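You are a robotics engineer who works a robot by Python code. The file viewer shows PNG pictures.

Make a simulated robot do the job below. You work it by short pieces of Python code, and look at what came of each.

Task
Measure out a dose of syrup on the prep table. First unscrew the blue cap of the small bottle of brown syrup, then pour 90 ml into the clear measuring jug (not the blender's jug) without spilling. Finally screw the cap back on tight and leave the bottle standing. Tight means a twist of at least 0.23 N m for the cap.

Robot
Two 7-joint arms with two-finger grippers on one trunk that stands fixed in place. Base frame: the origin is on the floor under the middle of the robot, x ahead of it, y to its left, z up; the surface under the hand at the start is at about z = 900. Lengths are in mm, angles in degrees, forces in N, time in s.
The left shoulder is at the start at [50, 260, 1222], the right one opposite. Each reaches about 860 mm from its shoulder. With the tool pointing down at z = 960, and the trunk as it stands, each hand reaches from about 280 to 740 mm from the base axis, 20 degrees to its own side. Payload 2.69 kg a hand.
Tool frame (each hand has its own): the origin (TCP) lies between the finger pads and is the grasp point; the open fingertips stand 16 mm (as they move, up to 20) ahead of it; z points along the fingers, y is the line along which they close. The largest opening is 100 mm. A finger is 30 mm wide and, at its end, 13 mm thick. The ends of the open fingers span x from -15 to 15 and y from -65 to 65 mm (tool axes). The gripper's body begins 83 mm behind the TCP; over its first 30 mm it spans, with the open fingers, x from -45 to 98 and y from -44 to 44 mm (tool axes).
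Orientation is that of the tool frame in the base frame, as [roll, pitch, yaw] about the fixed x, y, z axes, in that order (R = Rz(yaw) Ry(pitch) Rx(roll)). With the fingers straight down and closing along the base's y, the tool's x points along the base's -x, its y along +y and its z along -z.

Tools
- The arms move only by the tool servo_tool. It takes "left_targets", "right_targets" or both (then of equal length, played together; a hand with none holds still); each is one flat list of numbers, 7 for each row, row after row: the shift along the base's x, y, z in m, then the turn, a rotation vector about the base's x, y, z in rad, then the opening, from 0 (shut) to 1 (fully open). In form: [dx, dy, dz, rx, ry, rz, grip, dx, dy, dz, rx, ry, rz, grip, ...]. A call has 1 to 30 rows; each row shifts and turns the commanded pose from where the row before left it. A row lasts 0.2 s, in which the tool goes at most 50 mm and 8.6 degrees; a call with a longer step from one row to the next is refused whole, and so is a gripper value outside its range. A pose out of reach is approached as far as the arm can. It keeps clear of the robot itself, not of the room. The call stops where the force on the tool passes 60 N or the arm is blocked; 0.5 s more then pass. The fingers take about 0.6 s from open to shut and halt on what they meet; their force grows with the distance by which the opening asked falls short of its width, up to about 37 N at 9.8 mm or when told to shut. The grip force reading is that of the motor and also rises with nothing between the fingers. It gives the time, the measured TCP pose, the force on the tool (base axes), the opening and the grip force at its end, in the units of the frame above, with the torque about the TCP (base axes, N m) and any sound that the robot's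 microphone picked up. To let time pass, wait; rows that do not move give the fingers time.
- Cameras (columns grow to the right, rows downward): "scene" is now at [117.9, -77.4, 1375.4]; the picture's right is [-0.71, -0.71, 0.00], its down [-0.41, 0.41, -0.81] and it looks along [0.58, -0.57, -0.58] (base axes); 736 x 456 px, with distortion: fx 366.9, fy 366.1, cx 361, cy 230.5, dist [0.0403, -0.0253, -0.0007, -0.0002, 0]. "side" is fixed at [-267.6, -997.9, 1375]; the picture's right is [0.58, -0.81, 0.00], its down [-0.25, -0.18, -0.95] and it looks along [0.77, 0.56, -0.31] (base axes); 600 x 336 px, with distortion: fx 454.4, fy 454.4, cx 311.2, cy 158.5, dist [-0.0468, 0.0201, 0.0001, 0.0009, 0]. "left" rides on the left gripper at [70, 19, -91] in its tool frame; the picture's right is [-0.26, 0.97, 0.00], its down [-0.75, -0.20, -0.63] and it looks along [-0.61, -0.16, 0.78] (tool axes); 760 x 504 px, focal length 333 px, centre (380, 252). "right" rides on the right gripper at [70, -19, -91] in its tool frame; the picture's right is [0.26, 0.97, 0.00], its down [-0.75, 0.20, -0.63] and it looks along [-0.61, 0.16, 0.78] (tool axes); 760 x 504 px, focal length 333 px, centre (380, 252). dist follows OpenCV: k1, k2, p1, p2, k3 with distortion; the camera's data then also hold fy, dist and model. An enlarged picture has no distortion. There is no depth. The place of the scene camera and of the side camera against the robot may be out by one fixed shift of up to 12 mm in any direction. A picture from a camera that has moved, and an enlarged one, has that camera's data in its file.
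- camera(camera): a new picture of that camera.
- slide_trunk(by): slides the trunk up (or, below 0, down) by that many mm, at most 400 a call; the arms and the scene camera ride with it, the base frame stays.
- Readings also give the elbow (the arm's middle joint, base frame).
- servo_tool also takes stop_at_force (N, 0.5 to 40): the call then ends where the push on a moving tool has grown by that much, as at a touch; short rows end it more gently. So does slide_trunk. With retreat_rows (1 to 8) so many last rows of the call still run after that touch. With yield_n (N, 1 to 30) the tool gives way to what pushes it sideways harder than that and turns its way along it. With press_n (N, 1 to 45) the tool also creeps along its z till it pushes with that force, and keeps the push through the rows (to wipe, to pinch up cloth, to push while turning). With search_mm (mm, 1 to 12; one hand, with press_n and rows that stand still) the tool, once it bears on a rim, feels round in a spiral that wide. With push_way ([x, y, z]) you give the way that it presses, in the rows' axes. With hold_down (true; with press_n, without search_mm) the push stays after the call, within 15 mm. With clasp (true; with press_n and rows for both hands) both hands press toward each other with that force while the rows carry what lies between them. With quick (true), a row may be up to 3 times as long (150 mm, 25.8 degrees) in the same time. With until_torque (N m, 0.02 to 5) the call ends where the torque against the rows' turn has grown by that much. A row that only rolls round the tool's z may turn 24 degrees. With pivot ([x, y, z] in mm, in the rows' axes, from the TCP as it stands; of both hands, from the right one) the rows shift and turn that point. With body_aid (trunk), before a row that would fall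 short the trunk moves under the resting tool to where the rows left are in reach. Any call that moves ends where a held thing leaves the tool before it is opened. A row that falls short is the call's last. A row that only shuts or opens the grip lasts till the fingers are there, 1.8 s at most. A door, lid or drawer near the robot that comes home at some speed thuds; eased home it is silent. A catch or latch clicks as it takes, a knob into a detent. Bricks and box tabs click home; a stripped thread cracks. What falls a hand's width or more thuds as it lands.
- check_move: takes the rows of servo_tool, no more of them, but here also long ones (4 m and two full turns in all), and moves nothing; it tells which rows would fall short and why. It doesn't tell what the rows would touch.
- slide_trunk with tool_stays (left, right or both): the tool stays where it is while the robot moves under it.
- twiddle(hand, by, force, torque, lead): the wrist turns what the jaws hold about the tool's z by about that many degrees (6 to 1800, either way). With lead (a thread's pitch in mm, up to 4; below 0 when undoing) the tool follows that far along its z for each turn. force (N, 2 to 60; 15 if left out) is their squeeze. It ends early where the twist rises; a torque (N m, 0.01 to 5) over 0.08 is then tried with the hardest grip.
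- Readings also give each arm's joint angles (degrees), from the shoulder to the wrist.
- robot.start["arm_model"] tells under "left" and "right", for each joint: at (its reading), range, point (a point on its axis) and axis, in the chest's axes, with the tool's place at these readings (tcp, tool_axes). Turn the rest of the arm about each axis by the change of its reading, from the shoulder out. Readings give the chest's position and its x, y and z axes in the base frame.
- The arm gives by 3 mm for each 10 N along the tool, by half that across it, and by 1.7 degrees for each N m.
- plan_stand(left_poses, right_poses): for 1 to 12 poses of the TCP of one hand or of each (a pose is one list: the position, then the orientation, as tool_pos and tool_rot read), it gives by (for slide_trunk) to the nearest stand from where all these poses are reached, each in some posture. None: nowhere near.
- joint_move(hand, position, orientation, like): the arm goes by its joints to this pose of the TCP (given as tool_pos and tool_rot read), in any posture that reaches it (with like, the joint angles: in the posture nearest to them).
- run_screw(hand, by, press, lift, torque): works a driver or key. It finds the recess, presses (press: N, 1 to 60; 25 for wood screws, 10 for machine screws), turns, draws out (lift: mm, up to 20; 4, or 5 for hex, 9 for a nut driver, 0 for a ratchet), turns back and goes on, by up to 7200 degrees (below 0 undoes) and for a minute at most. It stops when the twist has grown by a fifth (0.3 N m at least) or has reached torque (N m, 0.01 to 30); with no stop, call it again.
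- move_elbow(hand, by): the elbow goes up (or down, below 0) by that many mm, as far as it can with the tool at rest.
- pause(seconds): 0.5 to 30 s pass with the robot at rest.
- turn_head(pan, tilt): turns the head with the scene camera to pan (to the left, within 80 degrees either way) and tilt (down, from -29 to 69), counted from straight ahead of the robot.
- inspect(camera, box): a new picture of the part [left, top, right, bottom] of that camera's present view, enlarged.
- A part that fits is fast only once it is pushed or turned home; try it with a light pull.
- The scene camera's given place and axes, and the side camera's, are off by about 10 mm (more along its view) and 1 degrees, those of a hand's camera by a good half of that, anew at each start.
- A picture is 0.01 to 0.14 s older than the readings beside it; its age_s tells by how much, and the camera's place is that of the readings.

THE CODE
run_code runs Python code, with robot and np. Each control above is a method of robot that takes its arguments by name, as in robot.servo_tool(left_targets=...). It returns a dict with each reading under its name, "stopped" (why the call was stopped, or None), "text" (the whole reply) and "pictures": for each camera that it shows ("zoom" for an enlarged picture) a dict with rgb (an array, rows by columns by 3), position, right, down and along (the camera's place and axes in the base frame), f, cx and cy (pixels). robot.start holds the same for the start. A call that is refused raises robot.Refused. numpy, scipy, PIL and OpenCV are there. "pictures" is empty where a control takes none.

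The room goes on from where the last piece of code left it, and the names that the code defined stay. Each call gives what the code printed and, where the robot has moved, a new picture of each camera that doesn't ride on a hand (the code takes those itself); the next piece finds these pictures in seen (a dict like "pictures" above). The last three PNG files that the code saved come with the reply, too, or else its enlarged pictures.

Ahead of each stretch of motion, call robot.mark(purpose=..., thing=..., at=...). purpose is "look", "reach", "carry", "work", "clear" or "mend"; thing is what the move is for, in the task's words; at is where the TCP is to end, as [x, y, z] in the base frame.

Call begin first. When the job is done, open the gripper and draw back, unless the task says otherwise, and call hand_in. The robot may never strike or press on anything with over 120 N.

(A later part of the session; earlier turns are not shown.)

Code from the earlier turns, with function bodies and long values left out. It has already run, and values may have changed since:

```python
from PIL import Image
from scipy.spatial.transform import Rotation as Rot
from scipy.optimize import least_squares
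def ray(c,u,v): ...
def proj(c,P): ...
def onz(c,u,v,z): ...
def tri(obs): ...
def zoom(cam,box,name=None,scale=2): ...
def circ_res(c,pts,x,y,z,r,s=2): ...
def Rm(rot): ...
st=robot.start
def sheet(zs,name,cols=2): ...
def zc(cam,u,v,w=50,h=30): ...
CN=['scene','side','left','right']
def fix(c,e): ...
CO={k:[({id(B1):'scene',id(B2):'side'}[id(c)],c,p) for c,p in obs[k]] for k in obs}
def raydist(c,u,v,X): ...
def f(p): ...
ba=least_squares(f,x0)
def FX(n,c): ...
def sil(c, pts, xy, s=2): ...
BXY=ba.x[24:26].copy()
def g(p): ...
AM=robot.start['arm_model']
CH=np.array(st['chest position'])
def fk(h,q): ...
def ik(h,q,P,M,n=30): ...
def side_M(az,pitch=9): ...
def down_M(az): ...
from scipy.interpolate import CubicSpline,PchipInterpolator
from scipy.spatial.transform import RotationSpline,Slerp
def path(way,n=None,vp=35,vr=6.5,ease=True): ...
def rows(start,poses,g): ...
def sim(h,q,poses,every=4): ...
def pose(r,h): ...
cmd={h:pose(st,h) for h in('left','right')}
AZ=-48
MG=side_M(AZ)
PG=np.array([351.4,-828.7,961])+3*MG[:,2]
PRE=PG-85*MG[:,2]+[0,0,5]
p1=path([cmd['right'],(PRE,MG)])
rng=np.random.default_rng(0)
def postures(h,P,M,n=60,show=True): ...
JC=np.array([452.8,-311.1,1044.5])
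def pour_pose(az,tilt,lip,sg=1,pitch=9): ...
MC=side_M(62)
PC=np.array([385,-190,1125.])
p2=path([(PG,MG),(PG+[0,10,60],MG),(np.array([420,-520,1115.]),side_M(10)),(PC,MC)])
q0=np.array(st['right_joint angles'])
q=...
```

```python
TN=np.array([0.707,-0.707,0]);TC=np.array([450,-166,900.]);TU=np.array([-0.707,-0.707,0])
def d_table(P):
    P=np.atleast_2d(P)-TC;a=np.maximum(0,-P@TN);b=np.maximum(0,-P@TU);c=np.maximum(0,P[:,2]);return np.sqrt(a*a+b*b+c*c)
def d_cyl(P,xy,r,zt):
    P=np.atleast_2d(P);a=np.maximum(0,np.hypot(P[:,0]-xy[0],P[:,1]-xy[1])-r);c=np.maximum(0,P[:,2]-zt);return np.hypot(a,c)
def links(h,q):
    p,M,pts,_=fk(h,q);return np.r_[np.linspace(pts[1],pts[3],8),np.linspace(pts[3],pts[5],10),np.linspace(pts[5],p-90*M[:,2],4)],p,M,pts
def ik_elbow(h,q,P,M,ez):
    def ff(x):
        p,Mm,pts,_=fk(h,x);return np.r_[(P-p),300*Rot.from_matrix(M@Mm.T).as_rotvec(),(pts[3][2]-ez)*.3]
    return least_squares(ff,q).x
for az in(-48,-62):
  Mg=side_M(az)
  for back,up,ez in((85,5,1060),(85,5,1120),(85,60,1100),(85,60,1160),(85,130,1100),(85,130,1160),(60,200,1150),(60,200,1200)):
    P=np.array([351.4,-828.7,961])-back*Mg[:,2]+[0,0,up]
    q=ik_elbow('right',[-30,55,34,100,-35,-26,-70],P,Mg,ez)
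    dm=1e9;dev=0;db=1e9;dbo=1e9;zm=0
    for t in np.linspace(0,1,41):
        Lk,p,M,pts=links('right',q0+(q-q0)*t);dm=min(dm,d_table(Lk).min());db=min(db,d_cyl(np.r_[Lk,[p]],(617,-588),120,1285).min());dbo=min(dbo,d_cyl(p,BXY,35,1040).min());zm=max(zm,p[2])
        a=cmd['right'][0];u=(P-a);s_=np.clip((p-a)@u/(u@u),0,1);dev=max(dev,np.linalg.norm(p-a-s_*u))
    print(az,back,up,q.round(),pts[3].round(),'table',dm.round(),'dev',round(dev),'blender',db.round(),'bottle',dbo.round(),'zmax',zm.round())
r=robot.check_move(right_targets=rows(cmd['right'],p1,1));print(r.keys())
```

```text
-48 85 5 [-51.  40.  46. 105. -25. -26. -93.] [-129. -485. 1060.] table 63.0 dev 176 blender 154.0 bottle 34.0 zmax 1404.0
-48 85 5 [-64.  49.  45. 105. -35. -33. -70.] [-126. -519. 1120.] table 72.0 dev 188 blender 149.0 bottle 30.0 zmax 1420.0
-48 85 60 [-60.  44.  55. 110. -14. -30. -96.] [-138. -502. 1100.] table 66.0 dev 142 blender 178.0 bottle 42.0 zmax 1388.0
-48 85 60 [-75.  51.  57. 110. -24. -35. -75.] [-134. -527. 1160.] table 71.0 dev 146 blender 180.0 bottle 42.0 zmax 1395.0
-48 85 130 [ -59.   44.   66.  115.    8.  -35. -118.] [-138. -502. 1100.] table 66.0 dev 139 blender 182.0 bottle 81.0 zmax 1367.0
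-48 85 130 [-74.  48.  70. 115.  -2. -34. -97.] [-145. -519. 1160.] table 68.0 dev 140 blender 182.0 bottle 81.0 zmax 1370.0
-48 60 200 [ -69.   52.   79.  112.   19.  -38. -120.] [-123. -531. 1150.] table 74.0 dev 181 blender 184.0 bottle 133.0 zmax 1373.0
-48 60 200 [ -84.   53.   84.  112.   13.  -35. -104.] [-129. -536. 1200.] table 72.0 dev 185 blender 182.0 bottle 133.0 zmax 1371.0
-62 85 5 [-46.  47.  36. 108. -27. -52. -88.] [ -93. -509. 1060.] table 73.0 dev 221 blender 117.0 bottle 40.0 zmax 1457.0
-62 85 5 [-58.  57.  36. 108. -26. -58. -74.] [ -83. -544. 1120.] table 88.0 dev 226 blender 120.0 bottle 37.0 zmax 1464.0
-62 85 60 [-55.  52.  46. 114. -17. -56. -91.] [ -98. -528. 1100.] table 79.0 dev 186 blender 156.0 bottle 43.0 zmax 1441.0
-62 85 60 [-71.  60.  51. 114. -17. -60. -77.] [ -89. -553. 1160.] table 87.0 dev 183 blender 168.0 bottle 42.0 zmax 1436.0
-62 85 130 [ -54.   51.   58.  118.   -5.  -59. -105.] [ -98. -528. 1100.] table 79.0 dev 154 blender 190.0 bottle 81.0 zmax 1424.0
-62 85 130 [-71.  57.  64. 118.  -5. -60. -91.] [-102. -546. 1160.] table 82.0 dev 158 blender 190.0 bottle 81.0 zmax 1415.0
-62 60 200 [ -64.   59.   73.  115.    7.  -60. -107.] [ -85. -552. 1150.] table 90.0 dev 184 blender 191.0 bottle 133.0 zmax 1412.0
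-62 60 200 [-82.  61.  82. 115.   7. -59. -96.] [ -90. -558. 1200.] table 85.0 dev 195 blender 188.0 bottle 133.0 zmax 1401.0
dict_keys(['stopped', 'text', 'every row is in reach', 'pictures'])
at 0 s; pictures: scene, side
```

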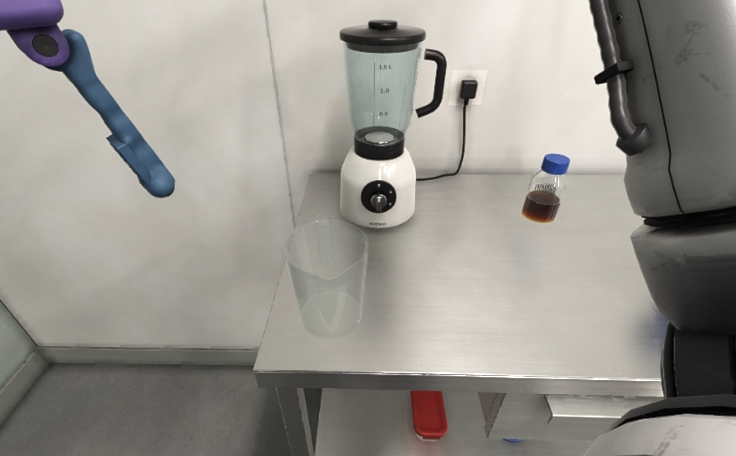

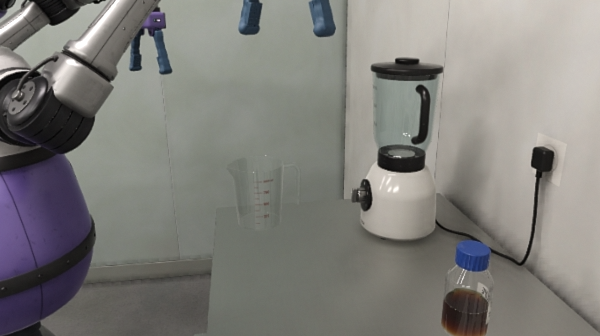

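```python
CH=np.array(st['chest position'])+[0,0,40]
AZ=-56;MG=side_M(AZ);PG=np.array([351.4,-828.7,961])+3*MG[:,2]
for back,up,ez in((95,50,1120),(95,70,1120),(95,100,1120),(95,70,1100)):
    P=PG-back*MG[:,2]+[0,0,up]
    q=ik_elbow('right',[-30,55,34,100,-35,-26,-70],P,MG,ez)
    dm=1e9;dev=0;db=1e9;dbo=1e9;zm=0;dj=1e9
    for t in np.linspace(0,1,61):
        Lk,p,M,pts=links('right',q0+(q-q0)*t);dm=min(dm,d_table(Lk).min());db=min(db,d_cyl(np.r_[Lk,[p]],(617,-588),120,1285).min());zm=max(zm,p[2]);dj=min(dj,d_cyl(Lk,JC,70,1045).min())
        dbo=min(dbo,d_cyl([p+M@[x,y,z] for x in(-15,15) for y in(-65,-50,50,65) for z in(16,-30)],BXY,35,1040).min())
        a=cmd['right'][0]+[0,0,40];u=(P-a);s_=np.clip((p-a)@u/(u@u),0,1);dev=max(dev,np.linalg.norm(p-a-s_*u))
    print(back,up,q.round(),pts[3].round(),'table',dm.round(),'dev',round(dev),'blender',db.round(),'bottle',dbo.round(),'jug',dj.round(),'zmax',zm.round())
p2=path([(PG,MG),(PG+[0,10,60],MG),(np.array([420,-520,1115.]),side_M(10)),(PC,MC)])
q=sim('right',q,[(PG,MG)]+p2,4)
sim('right',q,path([(PC,MC),pour_pose(40,45,JC+[0,0,130],1),pour_pose(35,92,JC+[0,0,35],1)]),5)
for az in (120,150,180,240,300,360,400):
    qq=st['left_joint angles']
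    for a in np.linspace(180,az,10): qq,e=ik('left',qq,PC+[0,0,75],down_M(a))
    print(az,qq,e,fk('left',qq)[2][3])
```

```text
95 50 [-54.  46.  42. 109. -27. -44. -86.] [-117. -506. 1120.] table 108.0 dev 198 blender 135.0 bottle 3.0 jug 130.0 zmax 1474.0
95 70 [-54.  45.  45. 112. -22. -44. -91.] [-120. -504. 1120.] table 107.0 dev 183 blender 150.0 bottle 15.0 jug 128.0 zmax 1466.0
95 100 [-54.  45.  50. 114. -15. -45. -98.] [-122. -503. 1120.] table 106.0 dev 163 blender 171.0 bottle 43.0 jug 127.0 zmax 1455.0
95 70 [-50.  42.  45. 112. -21. -42. -97.] [-119. -493. 1100.] table 103.0 dev 181 blender 151.0 bottle 16.0 jug 124.0 zmax 1462.0
3 [ 353. -819. 1025.] [-38.  53.  36.  92. -22. -36. -91.] elbow [ -54. -529. 1102.] wrist [ 239. -652. 1057.] 0.0
7 [ 377. -733. 1077.] [-54.  53.  48. 108. -13. -28. -97.] elbow [ -92. -533. 1143.] wrist [ 218. -607. 1109.] 0.0
11 [ 412. -595. 1108.] [ -66.   56.   56.  118.   -2.   -6. -106.] elbow [-102. -541. 1182.] wrist [ 215. -570. 1146.] 0.061
15 [ 419. -465. 1118.] [-65.  59.  54. 122. -33.  16. -78.] elbow [ -88. -550. 1185.] wrist [ 231. -539. 1150.] 0.0
19 [ 410. -332. 1123.] [-60.  67.  45. 129. -31.  21. -81.] elbow [ -43. -569. 1191.] wrist [ 260. -468. 1155.] 0.0
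23 [ 388. -203. 1125.] [-27.  84.   6. 135. -14.  15. -98.] elbow [  54. -588. 1223.] wrist [ 287. -378. 1157.] 0.0
24 [ 385. -190. 1125.] [ -9.  84. -13. 136. -14.  14. -98.] elbow [  65. -588. 1223.] wrist [ 290. -369. 1157.] 0.0
4 [ 465. -308. 1133.] [ -38.   81.   25.  123.  -23.   17. -107.] elbow [  37. -587. 1215.] wrist [ 324. -452. 1168.] 0.0
9 [ 498. -363. 1132.] [ -30.   73.   19.  120.  -35.    8. -128.] elbow [  22. -577. 1173.] wrist [ 323. -469. 1150.] 0.0
14 [ 498. -371. 1108.] [ -23.   60.   13.  119.  -53.    9. -152.] elbow [   6. -548. 1106.] wrist [ 315. -463. 1111.] 0.0
16 [ 498. -371. 1100.] [ -21.   56.   13.  118.  -57.   11. -158.] elbow [   2. -534. 1084.] wrist [ 314. -461. 1099.] 0.0
120 [ 111.44  -20.79  -87.8    61.68  -69.73   94.55 -156.31] 1.4789932551994876e-06 [ 331.28  124.52 1372.68]
150 [ 113.29  -20.76  -90.1    61.68  -66.85   92.9  -126.97] 7.091782851726958e-07 [ 327.92  124.63 1380.96]
180 [115.35 -20.81 -92.65  61.67 -63.63  91.1  -97.8 ] 7.529331897099161e-05 [ 323.75  124.39 1389.95]
240 [120.08 -21.26 -98.56  61.64 -56.06  87.15 -40.12] 1.0643749397045025e-06 [ 312.4   122.21 1409.75]
300 [ 125.66  -22.37 -105.57   61.63  -46.79   82.89   16.45] 1.1192348779524657e-06 [ 296.14  116.92 1431.03]
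360 [ 129.97  -23.   -111.03   61.67  -39.24   79.94   73.28] 0.022571902949217508 [ 282.82  114.18 1446.73]
400 [ 131.04  -23.   -112.38   61.71  -37.32   79.26  112.43] 0.03518952640367976 [ 279.66  114.34 1450.74]
at 0 s; pictures: none, as the robot has not moved
```

```python
def eul(M): return [float(x) for x in Rot.from_matrix(M).as_euler('xyz',degrees=True)]
def fl(v): return [round(float(x),1) for x in v]
P=PG-95*MG[:,2]+[0,0,110]
q=ik_elbow('right',[-30,55,34,100,-35,-26,-70],P,MG,1115)
robot.mark(purpose='reach',thing='small bottle of brown syrup',at=fl(PG))
r=robot.slide_trunk(by=40);print(r['text'])
r=robot.joint_move(hand='right',position=fl(P),orientation=eul(MG),like=fl(q));print(r['text'])
R=robot.camera(camera='right')['pictures']['right'];Image.fromarray(R['rgb']).save('z2.png')
```

```text
time_s: 1.1
left_tool_pos: [371.9, -62.2, 1294.9]
left_tool_rot: [180.0, 0.0, -179.9]
left_force: [-0.6, 0.1, 0.2]
left_torque: [0.0, 0.0, -0.04]
left_finger_gap: 100.0
left_grip_force: 0.2
left_joint angles: [123.1, 1.8, -85.9, 82.8, -57.4, 98.3, -95.2]
left_elbow: [324.0, 251.6, 1443.0]
right_tool_pos: [170.7, -626.5, 1399.1]
right_tool_rot: [179.9, 0.0, 180.0]
right_force: [-0.8, -1.3, 0.2]
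right_torque: [0.0, -0.01, -0.03]
right_finger_gap: 100.1
right_grip_force: 0.0
right_joint angles: [139.6, 8.9, 67.3, 82.5, 41.5, 103.8, 72.0]
right_elbow: [253.1, -330.0, 1514.9]
trunk travel left (down, up): [-320.0, 3.0]
chest position: [0.2, -0.4, 1261.2]
chest axes: [[1.0, 0.0, -0.0002], [0.0, 1.0, 0.0001], [0.0002, -0.0001, 1.0]]
head pan, tilt: [-44.9, 35.5]
time_s: 7.9
left_tool_pos: [371.5, -62.2, 1295.4]
left_tool_rot: [180.0, 0.0, -179.9]
left_force: [0.8, -0.2, 0.0]
left_torque: [-0.01, -0.01, 0.02]
left_finger_gap: 100.0
left_grip_force: 0.0
left_joint angles: [123.1, 1.8, -85.9, 82.9, -57.5, 98.2, -95.2]
left_elbow: [326.4, 247.4, 1443.3]
right_tool_pos: [301.2, -754.3, 1085.5]
right_tool_rot: [-179.4, -81.0, -56.6]
right_force: [0.2, -1.0, 0.5]
right_torque: [0.01, -0.01, 0.0]
right_finger_gap: 100.1
right_grip_force: 0.1
right_joint angles: [-52.3, 44.0, 51.2, 115.1, -12.9, -45.0, -102.1]
right_elbow: [-120.7, -501.2, 1113.7]
trunk travel left (down, up): [-320.0, 3.0]
chest position: [0.5, -0.1, 1262.5]
chest axes: [[1.0, 0.0, -0.0001], [0.0, 1.0, 0.0], [0.0001, 0.0, 1.0]]
head pan, tilt: [-44.9, 35.5]
at 8 s; pictures: scene, side, z2.png
```

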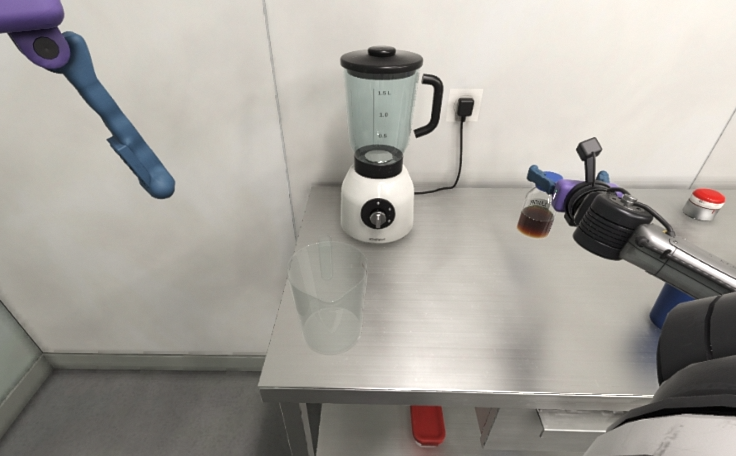

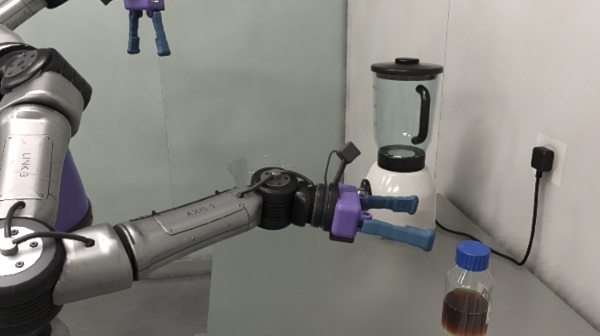

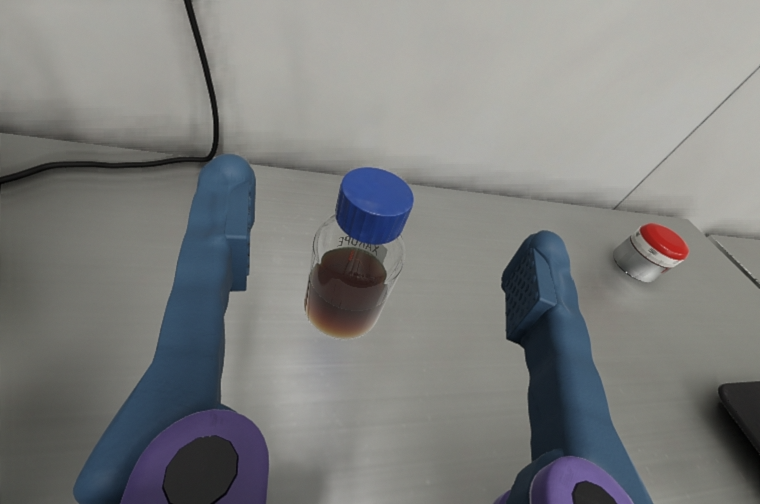

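```python
last=r
S1=seen['scene'];D1=seen['side']
G1=zoom('scene',[620,260,736,350],'z0.png')
G2=zoom('right',[290,160,430,345],'z1.png')
L=robot.camera(camera='left')['pictures']['left'];Image.fromarray(L['rgb']).save('z2.png')
print(onz(FX('scene',S1),651,320,900),onz(FX('scene',S1),660,328,900),onz(FX('scene',S1),700,215,900),onz(FX('right',R),720,390,900))
```

```text
[  89.38 -722.42  900.  ] [  74.   -713.65  900.  ] [  101.89 -1176.99   900.  ] [   -6.24 -1048.08   900.  ]
at 8 s; pictures: z0.png, z1.png, z2.png
```

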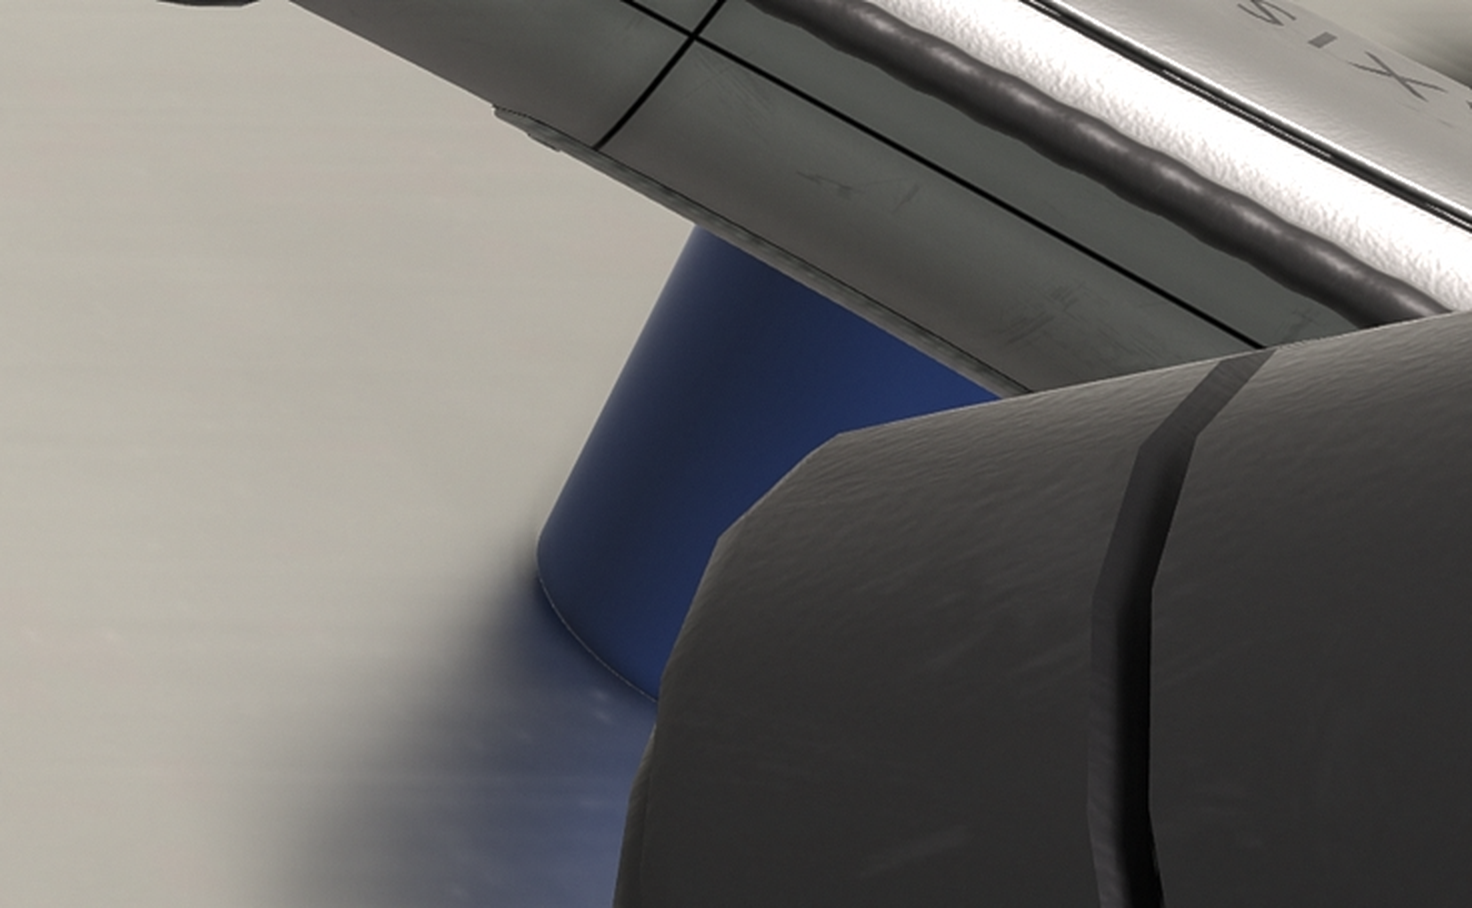

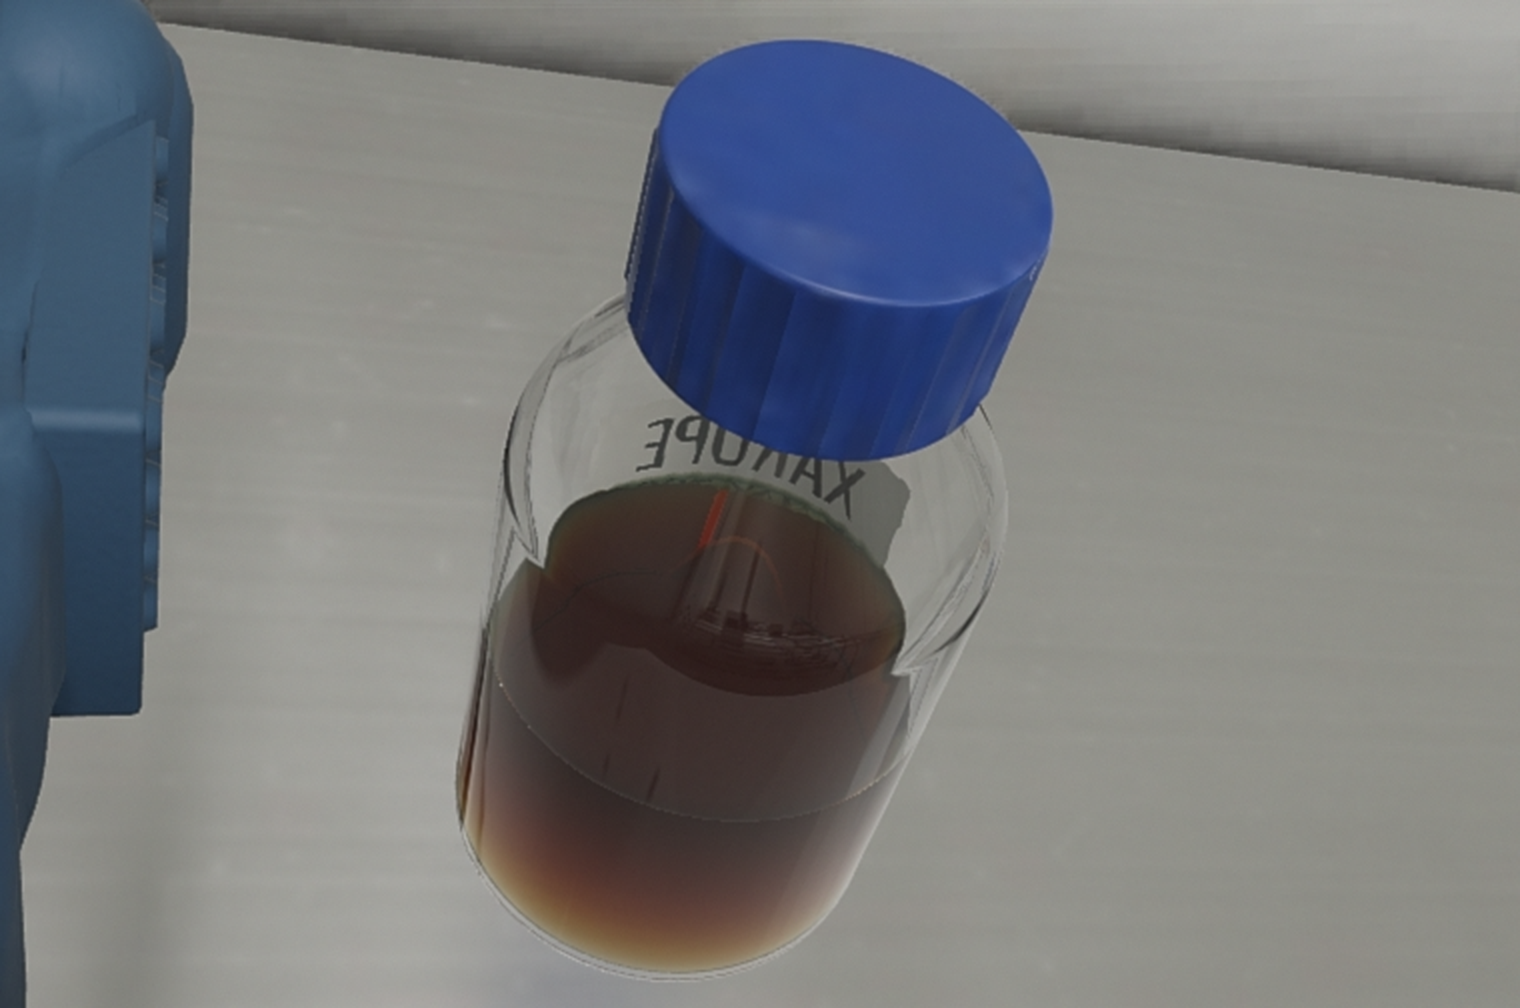

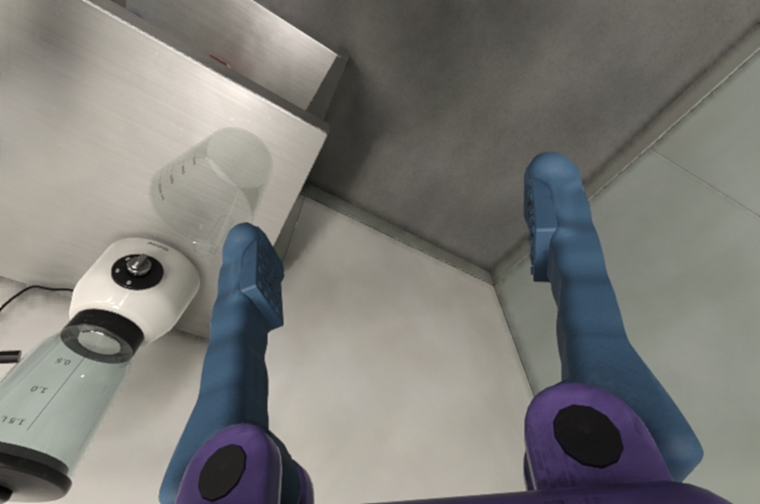

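```python
CO['ct'].append(('right',G2,[(660,135),(680,82),(730,51),(805,40),(890,57),(970,100),(1030,158),(1053,212),(1035,262),(985,295),(920,304),(830,291),(740,250),(680,190)]))
CO['cb'].append(('right',G2,[(630,325),(660,378),(720,424),(790,452),(870,461),(930,447),(975,415)]))
CO['lq'].append(('right',G2,[(501,684),(545,746),(610,790),(680,815),(750,821),(830,806),(890,772)]))
CO['bt'].append(('right',G2,[(480,876),(520,924),(590,966),(680,981),(760,966),(820,925)]))
CO['lb'].append(('right',G2,[(490,878),(530,920),(595,957),(680,971),(760,957),(815,922)]))
t=least_squares(lambda p:circ_res(FX('right',G2),CO['cb'][-1][2],p[0],p[1],1014.1,p[2]),[351,-829,24]);print(t.x)
ba=least_squares(f,ba.x)
E={n:ba.x[6*i:6*i+6] for i,n in enumerate(CN)};print(E);print(ba.x[24:36],ba.cost)
BXY=ba.x[24:26].copy();print(ba.x[36:39])
print(proj(FX('side',D1),[[52,-735,z] for z in(1000,1050,1100)]),proj(FX('scene',S1),[[88,-745,z] for z in(950,1000,1050,1100)]))
PG=np.r_[BXY,961]+3*MG[:,2]
cmd={h:pose(last,h) for h in('left','right')}
p1=path([cmd['right'],(PG-70*MG[:,2]+[0,0,22],MG),(PG,MG)],vp=22)
CH=np.array(last['chest position'])
sim('right',last['right_joint angles'],p1,1)
print(robot.check_move(right_targets=rows(cmd['right'],p1,1))['text'])
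```

```text
[ 354.19 -829.03   24.33]
{'scene': array([-10.88,   7.87,   3.87,  -0.92,  -1.26,  -0.63]), 'side': array([-12.04,   2.44,  11.16,  -0.04,  -0.18,   0.33]), 'left': array([ 0.81,  2.28, -1.62,  0.17,  0.12, -0.38]), 'right': array([-2.99,  1.65, -1.48,  0.34, -0.73, -0.21])}
[ 352.31 -827.82 1038.65   23.54 1013.47   23.83  949.54   35.16  903.72   35.1   899.99   35.01] 30.88463682263239
[ 450.72 -165.11  898.41]
[[300.52 365.1 ]
 [299.81 327.64]
 [299.07 287.43]] [[670.1  293.31]
 [685.49 271.28]
 [702.45 246.92]
 [721.15 219.85]]
0 [ 301. -754. 1076.] [ -51.   44.   50.  114.  -14.  -44. -101.] elbow [-120. -498. 1110.] wrist [ 188. -587. 1108.] 0.0
1 [ 302. -756. 1059.] [ -49.   43.   47.  112.  -18.  -43. -100.] elbow [-118. -494. 1100.] wrist [ 189. -588. 1091.] 0.0
2 [ 305. -759. 1036.] [-46.  41.  44. 109. -22. -41. -98.] elbow [-112. -489. 1087.] wrist [ 192. -591. 1068.] 0.0
3 [ 309. -764. 1016.] [-43.  41.  41. 106. -25. -39. -97.] elbow [-104. -485. 1076.] wrist [ 195. -596. 1048.] 0.0
4 [ 313. -770.  999.] [-40.  40.  39. 102. -28. -37. -95.] elbow [ -96. -483. 1067.] wrist [ 200. -602. 1031.] 0.0
5 [ 319. -778.  987.] [-38.  40.  37.  99. -30. -35. -94.] elbow [ -86. -482. 1059.] wrist [ 206. -610. 1019.] 0.0
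6 [ 328. -791.  976.] [-34.  41.  35.  94. -32. -33. -93.] elbow [ -71. -486. 1054.] wrist [ 215. -623. 1008.] 0.0
7 [ 340. -809.  967.] [-30.  43.  33.  88. -34. -30. -92.] elbow [ -53. -491. 1050.] wrist [ 226. -641.  999.] 0.0
8 [ 349. -823.  962.] [-27.  44.  32.  83. -35. -28. -91.] elbow [ -37. -496. 1049.] wrist [ 236. -655.  994.] 0.0
9 [ 354. -830.  961.] [-25.  45.  31.  81. -35. -27. -91.] elbow [ -29. -499. 1048.] wrist [ 241. -662.  993.] 0.0
every row is in reach
at 8 s; pictures: scene, side
```

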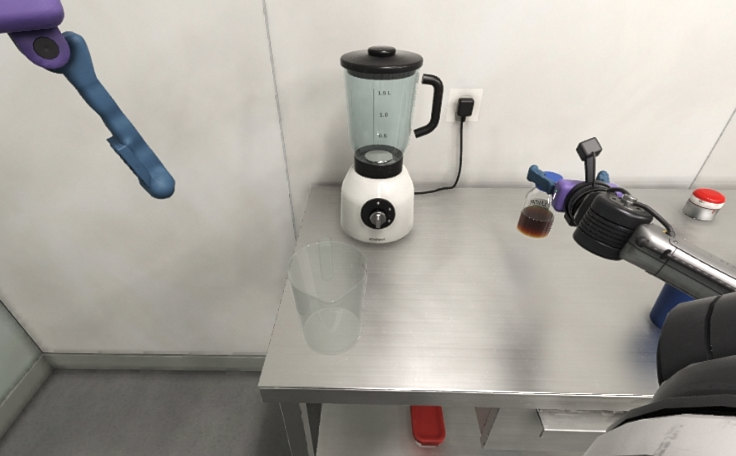

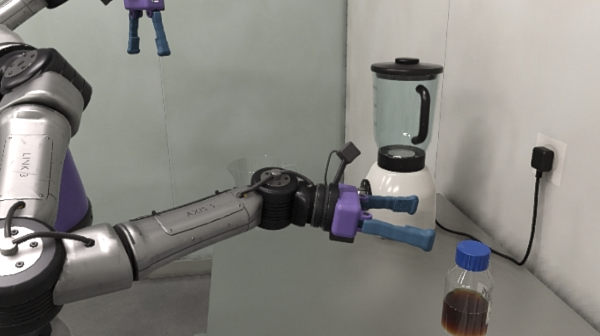

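```python
def show(r,hands=('left','right')):
    print('t',r['time_s'],'stopped',r['stopped'],'chest',r.get('chest position'))
    for h in hands: print(' ',h,*[f"{k}={r.get(h+'_'+k)}" for k in('tool_pos','tool_rot','force','torque','finger_gap','grip_force','joint angles','elbow')])
    known=('time_s','left_','right_','trunk travel','chest','head pan')
    ex=[l for l in r['text'].split('\n') if not l.startswith(known)]
    if ex: print('  ',ex)
def go(left=None,right=None,gl=None,gr=None,quiet=False,**kw):
    global last
    a={}
    if left is not None:a['left_targets']=rows(cmd['left'],left,gl)
    if right is not None:a['right_targets']=rows(cmd['right'],right,gr)
    r=robot.servo_tool(**a,**kw);last=r
    for h,p in(('left',left),('right',right)):
        if p is not None: cmd[h]=p[-1] if not r['stopped'] else pose(r,h)
    if not quiet: show(r)
    return r
robot.mark(purpose='reach',thing='small bottle of brown syrup',at=fl(PG))
r=go(right=p1[:6],gr=1)
if r['right_elbow'][2]>1020 and not r['stopped']:
    r=go(right=p1[6:],gr=1)
R=robot.camera(camera='right')['pictures']['right'];Image.fromarray(R['rgb']).resize((1520,1008),Image.LANCZOS).save('z2.png')
```

```text
t 9.5 stopped None chest [-1.2, -0.3, 1260.7]
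  left tool_pos=[371.6, -62.5, 1295.4] tool_rot=[180.0, 0.0, -179.9] force=[-0.4, -0.8, -1.3] torque=[0.0, 0.02, 0.03] finger_gap=100.0 grip_force=0.1 joint angles=[123.2, 1.8, -85.8, 82.8, -57.4, 98.4, -95.2] elbow=[326.4, 247.4, 1443.3]
  right tool_pos=[320.2, -776.5, 989.1] tool_rot=[-178.6, -81.0, -57.4] force=[0.1, -0.2, -0.8] torque=[0.02, 0.02, 0.0] finger_gap=100.1 grip_force=0.1 joint angles=[-35.4, 38.0, 38.2, 99.3, -28.5, -34.0, -99.1] elbow=[-83.2, -473.2, 1046.5]
   ["right joints allow a turn about the tool's z of: [360.0, -110.0]"]
t 10.7 stopped None chest [-1.2, -0.1, 1260.7]
  left tool_pos=[371.5, -62.3, 1295.4] tool_rot=[180.0, 0.0, -179.9] force=[-0.1, -1.3, 0.3] torque=[-0.01, 0.0, -0.01] finger_gap=100.0 grip_force=0.0 joint angles=[123.2, 1.8, -85.8, 82.8, -57.4, 98.4, -95.2] elbow=[326.4, 247.4, 1443.3]
  right tool_pos=[354.5, -829.6, 960.4] tool_rot=[-178.5, -81.1, -57.4] force=[-0.2, -0.5, 0.3] torque=[-0.01, 0.0, 0.02] finger_gap=100.1 grip_force=0.0 joint angles=[-22.8, 42.3, 32.8, 81.0, -33.5, -25.8, -95.7] elbow=[-26.2, -488.8, 1036.6]
   ["right joints allow a turn about the tool's z of: [360.0, -170.0]"]
at 11 s; pictures: scene, side, z2.png
```

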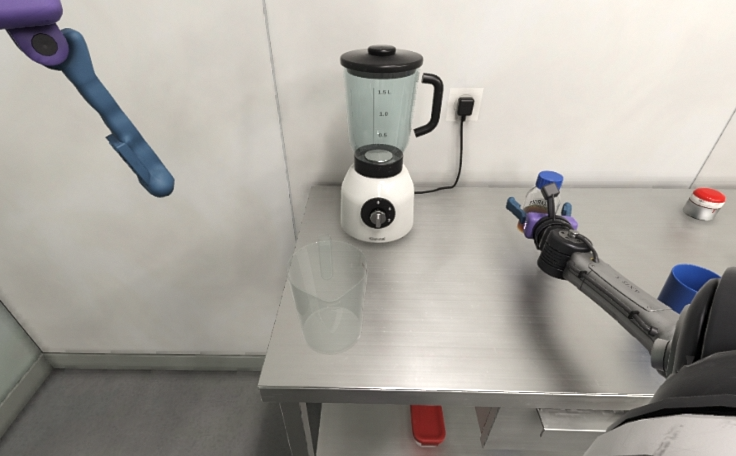

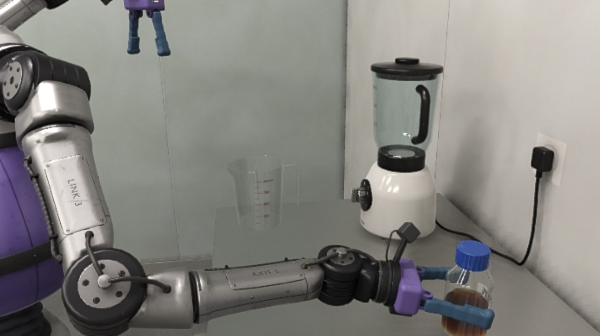

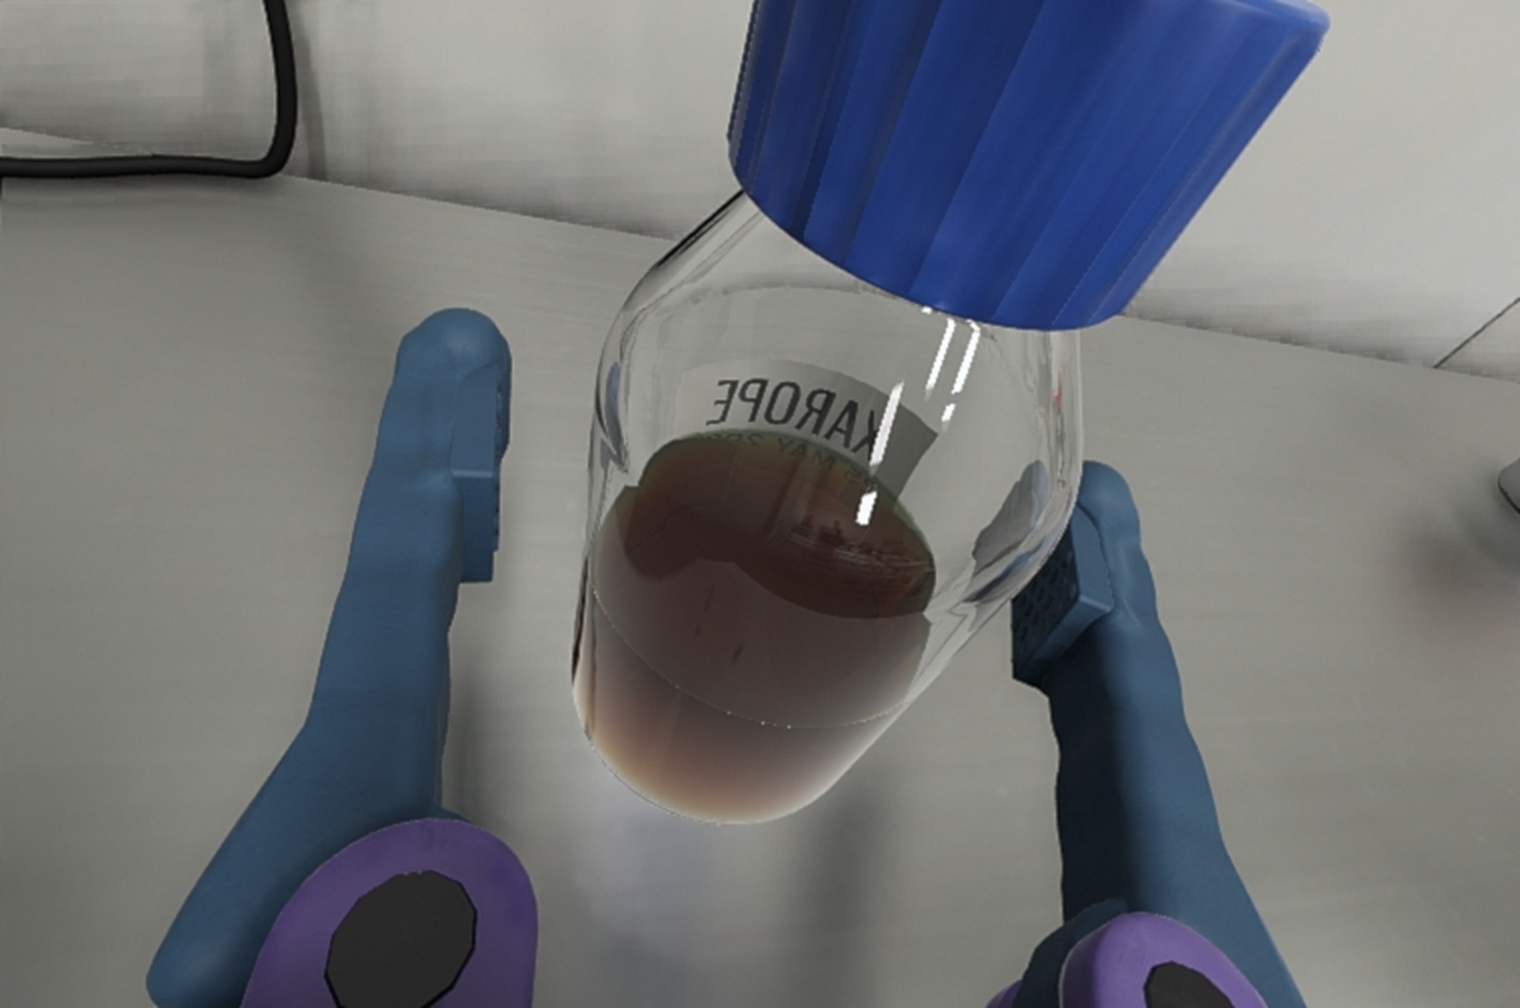

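```python
Rg=R
cbp=[(735,172),(770,220),(840,268),(920,304),(1000,325),(1060,330),(1110,318)]
lqp=[(600,600),(625,642),(677,687),(729,712),(790,727),(860,723),(895,709)]
btp=[(600,757),(650,802),(720,824),(790,811),(825,788)]
for pts,z,rr in((cbp,1013.5,23.8),(lqp,949.5,35),(btp,900,35)):
    t=least_squares(lambda p:circ_res(FX('right',Rg),pts,p[0],p[1],p[2],rr),[351,-829,z]);print(t.x,(t.x-pose(last,'right')[0])@pose(last,'right')[1])
r=go(right=[cmd['right']]*5,gr=[.82,.72,.6,0,0])
R=robot.camera(camera='right')['pictures']['right'];Image.fromarray(R['rgb']).resize((1520,1008),Image.LANCZOS).save('z2.png')
G1=zoom('side',[385,215,525,336],'z0.png')
```

```text
[ 352.89 -827.89 1014.32] [ 52.91   0.16 -10.63]
[ 352.58 -826.61  951.71] [-9.13 -0.05 -2.16]
[ 353.4  -827.56  899.89] [-60.14   0.01   7.08]
t 12.2 stopped None chest [-1.3, -0.1, 1260.7]
  left tool_pos=[371.4, -62.3, 1295.4] tool_rot=[180.0, 0.0, -179.9] force=[0.4, -0.8, -0.2] torque=[0.0, 0.0, -0.01] finger_gap=100.0 grip_force=0.1 joint angles=[123.2, 1.8, -85.8, 82.8, -57.4, 98.4, -95.2] elbow=[326.4, 247.4, 1443.3]
  right tool_pos=[354.7, -829.4, 960.5] tool_rot=[179.0, -81.2, -55.2] force=[0.1, -0.8, -0.1] torque=[-0.11, 0.1, -0.01] finger_gap=70.4 grip_force=36.6 joint angles=[-22.7, 42.3, 32.6, 81.0, -33.7, -25.9, -95.8] elbow=[-26.2, -488.8, 1036.6]
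   ["right joints allow a turn about the tool's z of: [360.0, -170.0]"]
at 12 s; pictures: scene, side, z2.png, z0.png
```

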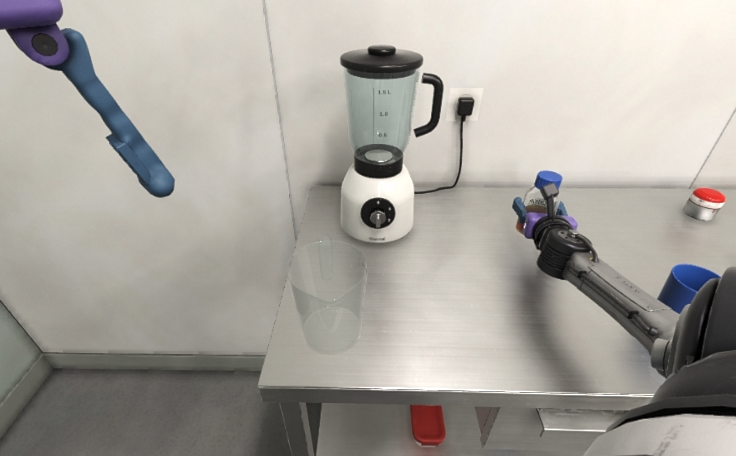

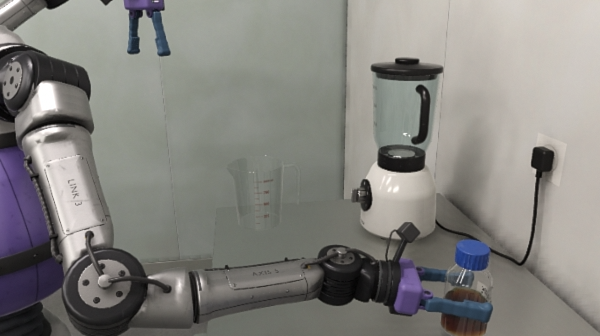

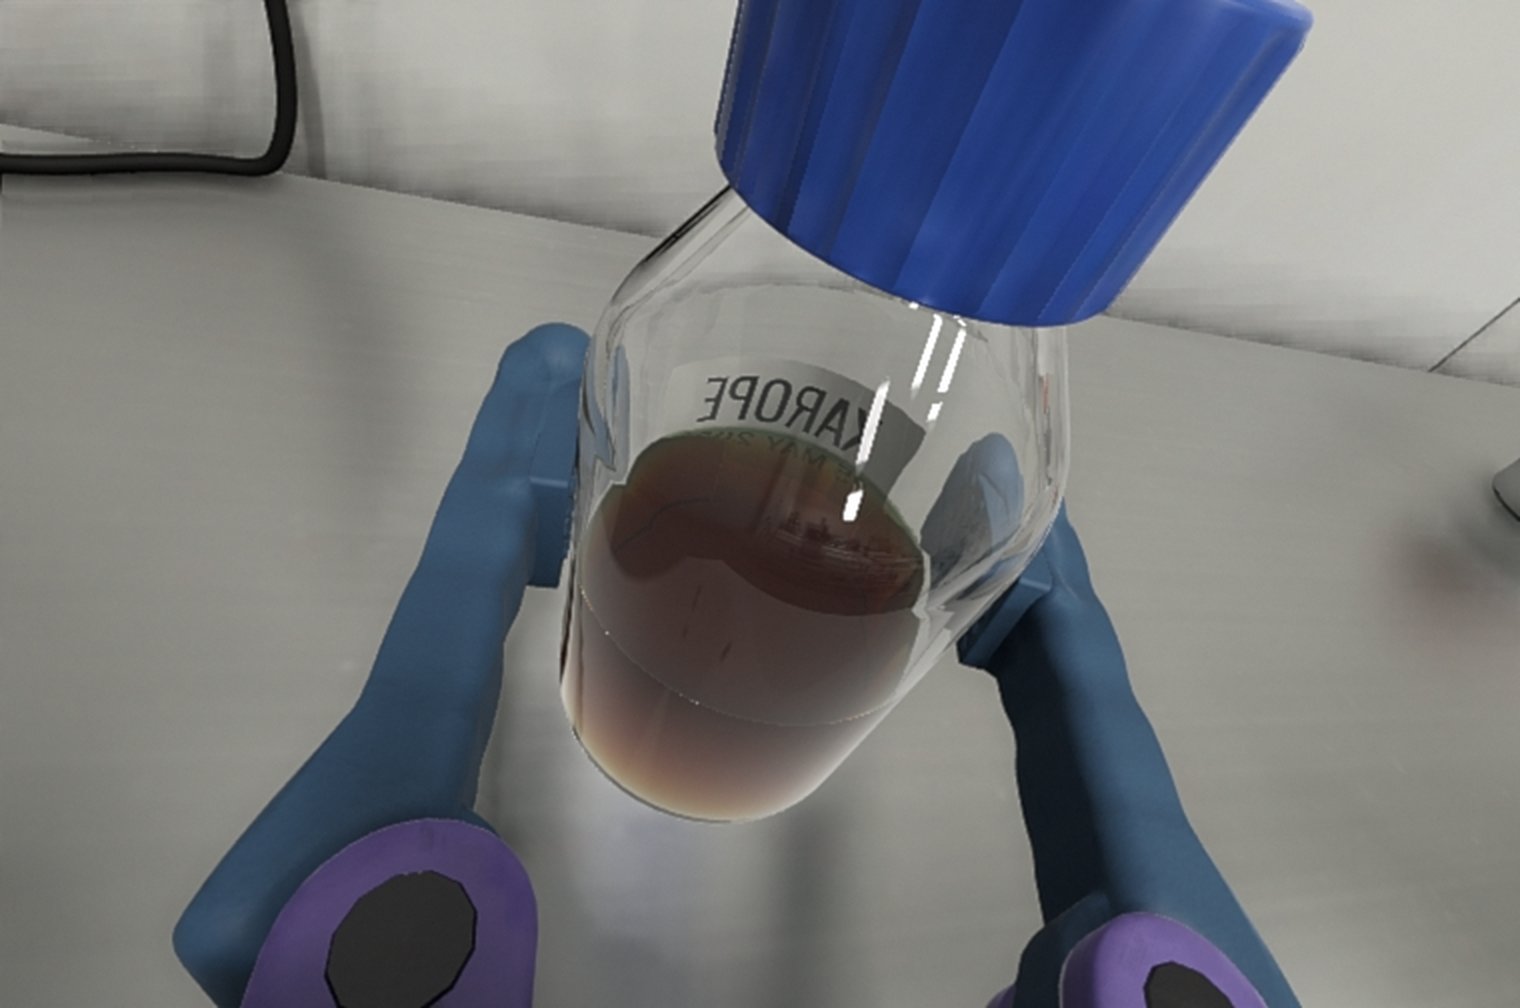

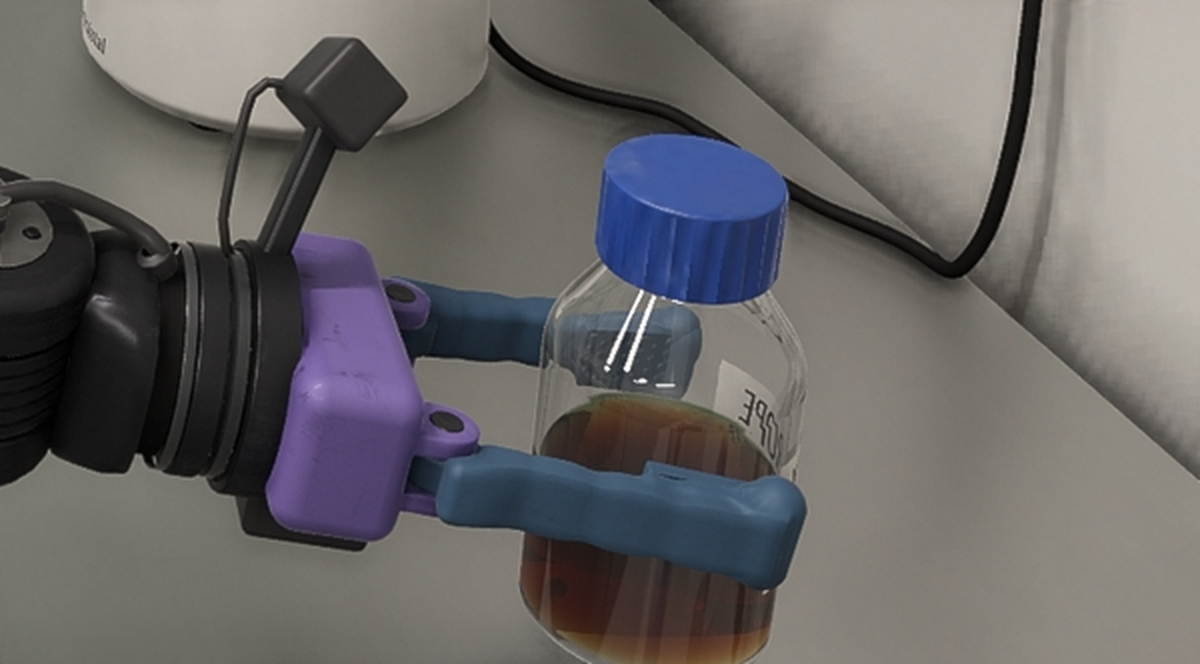

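```python
GR=(cmd['right'][0].copy(),cmd['right'][1].copy());GRm=pose(last,'right');Rgrip=R
MC=side_M(62);PC=np.array([385,-195,1130.])
p2=path([GR,(PG+[1,4,45],MG),(np.array([405,-560,1125.]),side_M(0)),(PC,MC)],n=26)
q=sim('right',last['right_joint angles'],p2,2)
for p,M in p2: print(round(float(d_cyl(p-[0,0,61],JC,72+35,1045)[0])),round(float(d_cyl(p,(617,-588),125,1285)[0])),end=' | ')
PL0=np.array([PC[0]-1.5,PC[1]-2.7,1275.])
pl=[cmd['left']]*14+path([cmd['left'],(PL0,down_M(152))],n=12)
gl=np.r_[np.ones(14),np.linspace(1,.68,12)]
print(robot.check_move(right_targets=rows(cmd['right'],p2,0),left_targets=rows(cmd['left'],pl,gl))['text'])
a=np.array(rows(cmd['right'],p2,0)).reshape(-1,7);print(np.linalg.norm(a[:,:3],axis=1)*1000,np.degrees(np.linalg.norm(a[:,3:6],axis=1)))
```

```text
1 [ 355. -828.  994.] [-28.  46.  34.  86. -26. -30. -98.] elbow [ -38. -506. 1060.] wrist [ 242. -660. 1026.] 0.0
3 [ 359. -811. 1033.] [ -35.   50.   38.   93.  -18.  -33. -101.] elbow [ -55. -519. 1087.] wrist [ 238. -649. 1065.] 0.0
5 [ 370. -769. 1066.] [ -45.   51.   44.  102.  -11.  -31. -103.] elbow [ -78. -526. 1114.] wrist [ 227. -626. 1098.] 0.0
7 [ 384. -710. 1093.] [ -55.   52.   51.  111.   -5.  -24. -106.] elbow [ -98. -530. 1143.] wrist [ 214. -600. 1125.] 0.0
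9 [ 397. -644. 1113.] [ -65.   53.   57.  117.    0.  -15. -108.] elbow [-111. -535. 1175.] wrist [ 205. -578. 1145.] 0.0
11 [ 404. -580. 1124.] [ -66.   54.   61.  121.   22.   -4. -128.] elbow [-109. -538. 1181.] wrist [ 211. -563. 1172.] 0.16
13 [ 405. -523. 1126.] [-66.  55.  63. 123. -24.   7. -83.] elbow [-106. -540. 1183.] wrist [ 214. -553. 1185.] 0.269
15 [ 405. -467. 1127.] [-65.  54.  56. 125. -44.  17. -66.] elbow [-107. -538. 1177.] wrist [ 214. -534. 1159.] 0.0
17 [ 403. -409. 1128.] [-62.  57.  52. 128. -43.  21. -68.] elbow [ -91. -545. 1172.] wrist [ 227. -508. 1160.] 0.0
19 [ 401. -350. 1129.] [-59.  61.  47. 131. -42.  22. -70.] elbow [ -68. -556. 1174.] wrist [ 243. -476. 1161.] 0.0
21 [ 396. -289. 1130.] [-53.  68.  39. 134. -40.  21. -73.] elbow [ -32. -570. 1182.] wrist [ 260. -439. 1162.] 0.0
23 [ 390. -228. 1130.] [-40.  77.  23. 135. -33.  18. -79.] elbow [  20. -583. 1198.] wrist [ 279. -397. 1162.] 0.0
25 [ 385. -195. 1130.] [-18.  81.  -1. 135. -27.  16. -85.] elbow [  54. -586. 1209.] wrist [ 290. -374. 1162.] 0.0
421 232 | 419 231 | 414 226 | 402 216 | 383 201 | 358 181 | 330 160 | 298 138 | 264 118 | 230 102 | 198 92 | 167 88 | 139 90 | 112 97 | 86 107 | 60 120 | 36 136 | 22 154 | 23 174 | 23 197 | 23 221 | 24 246 | 24 273 | 24 301 | 30 321 | 36 331 | left hand would fall short: row 26 (row 26: joint 2 at its end (1 is at the shoulder); short by 5.0 mm and 1.0 degrees; no clear posture reaches the last pose from here; it does with the tool turned by [-13.0, 7.0, 0.0] degrees about the base axes; with body_aid the robot looks for a place from which the rows are in reach)
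right hand would fall short: row 13, 14, 15, 16, 17, 18, 19, 20, 22, 24 (row 13: joint 1, 7 at its end (1 is at the shoulder); short by 15.0 mm and 4.0 degrees; another posture of the arm reaches the last pose; with body_aid the robot looks for a place from which the rows are in reach)
[11.45 22.2  21.74 21.78 25.57 29.25 32.25 34.29 35.27 35.14 33.89 31.57 28.51 27.9  28.2  28.5  28.8  29.11 29.42 29.74 30.07 30.41 30.76 31.13 22.02 11.09] [0.04 0.11 0.7  2.24 3.59 4.73 5.66 6.37 6.86 7.14 7.2  7.05 6.68 6.2  5.77 5.4  5.1  4.85 4.67 4.55 4.49 4.5  4.56 4.69 3.39 1.74]
at 12 s; pictures: scene, side
```

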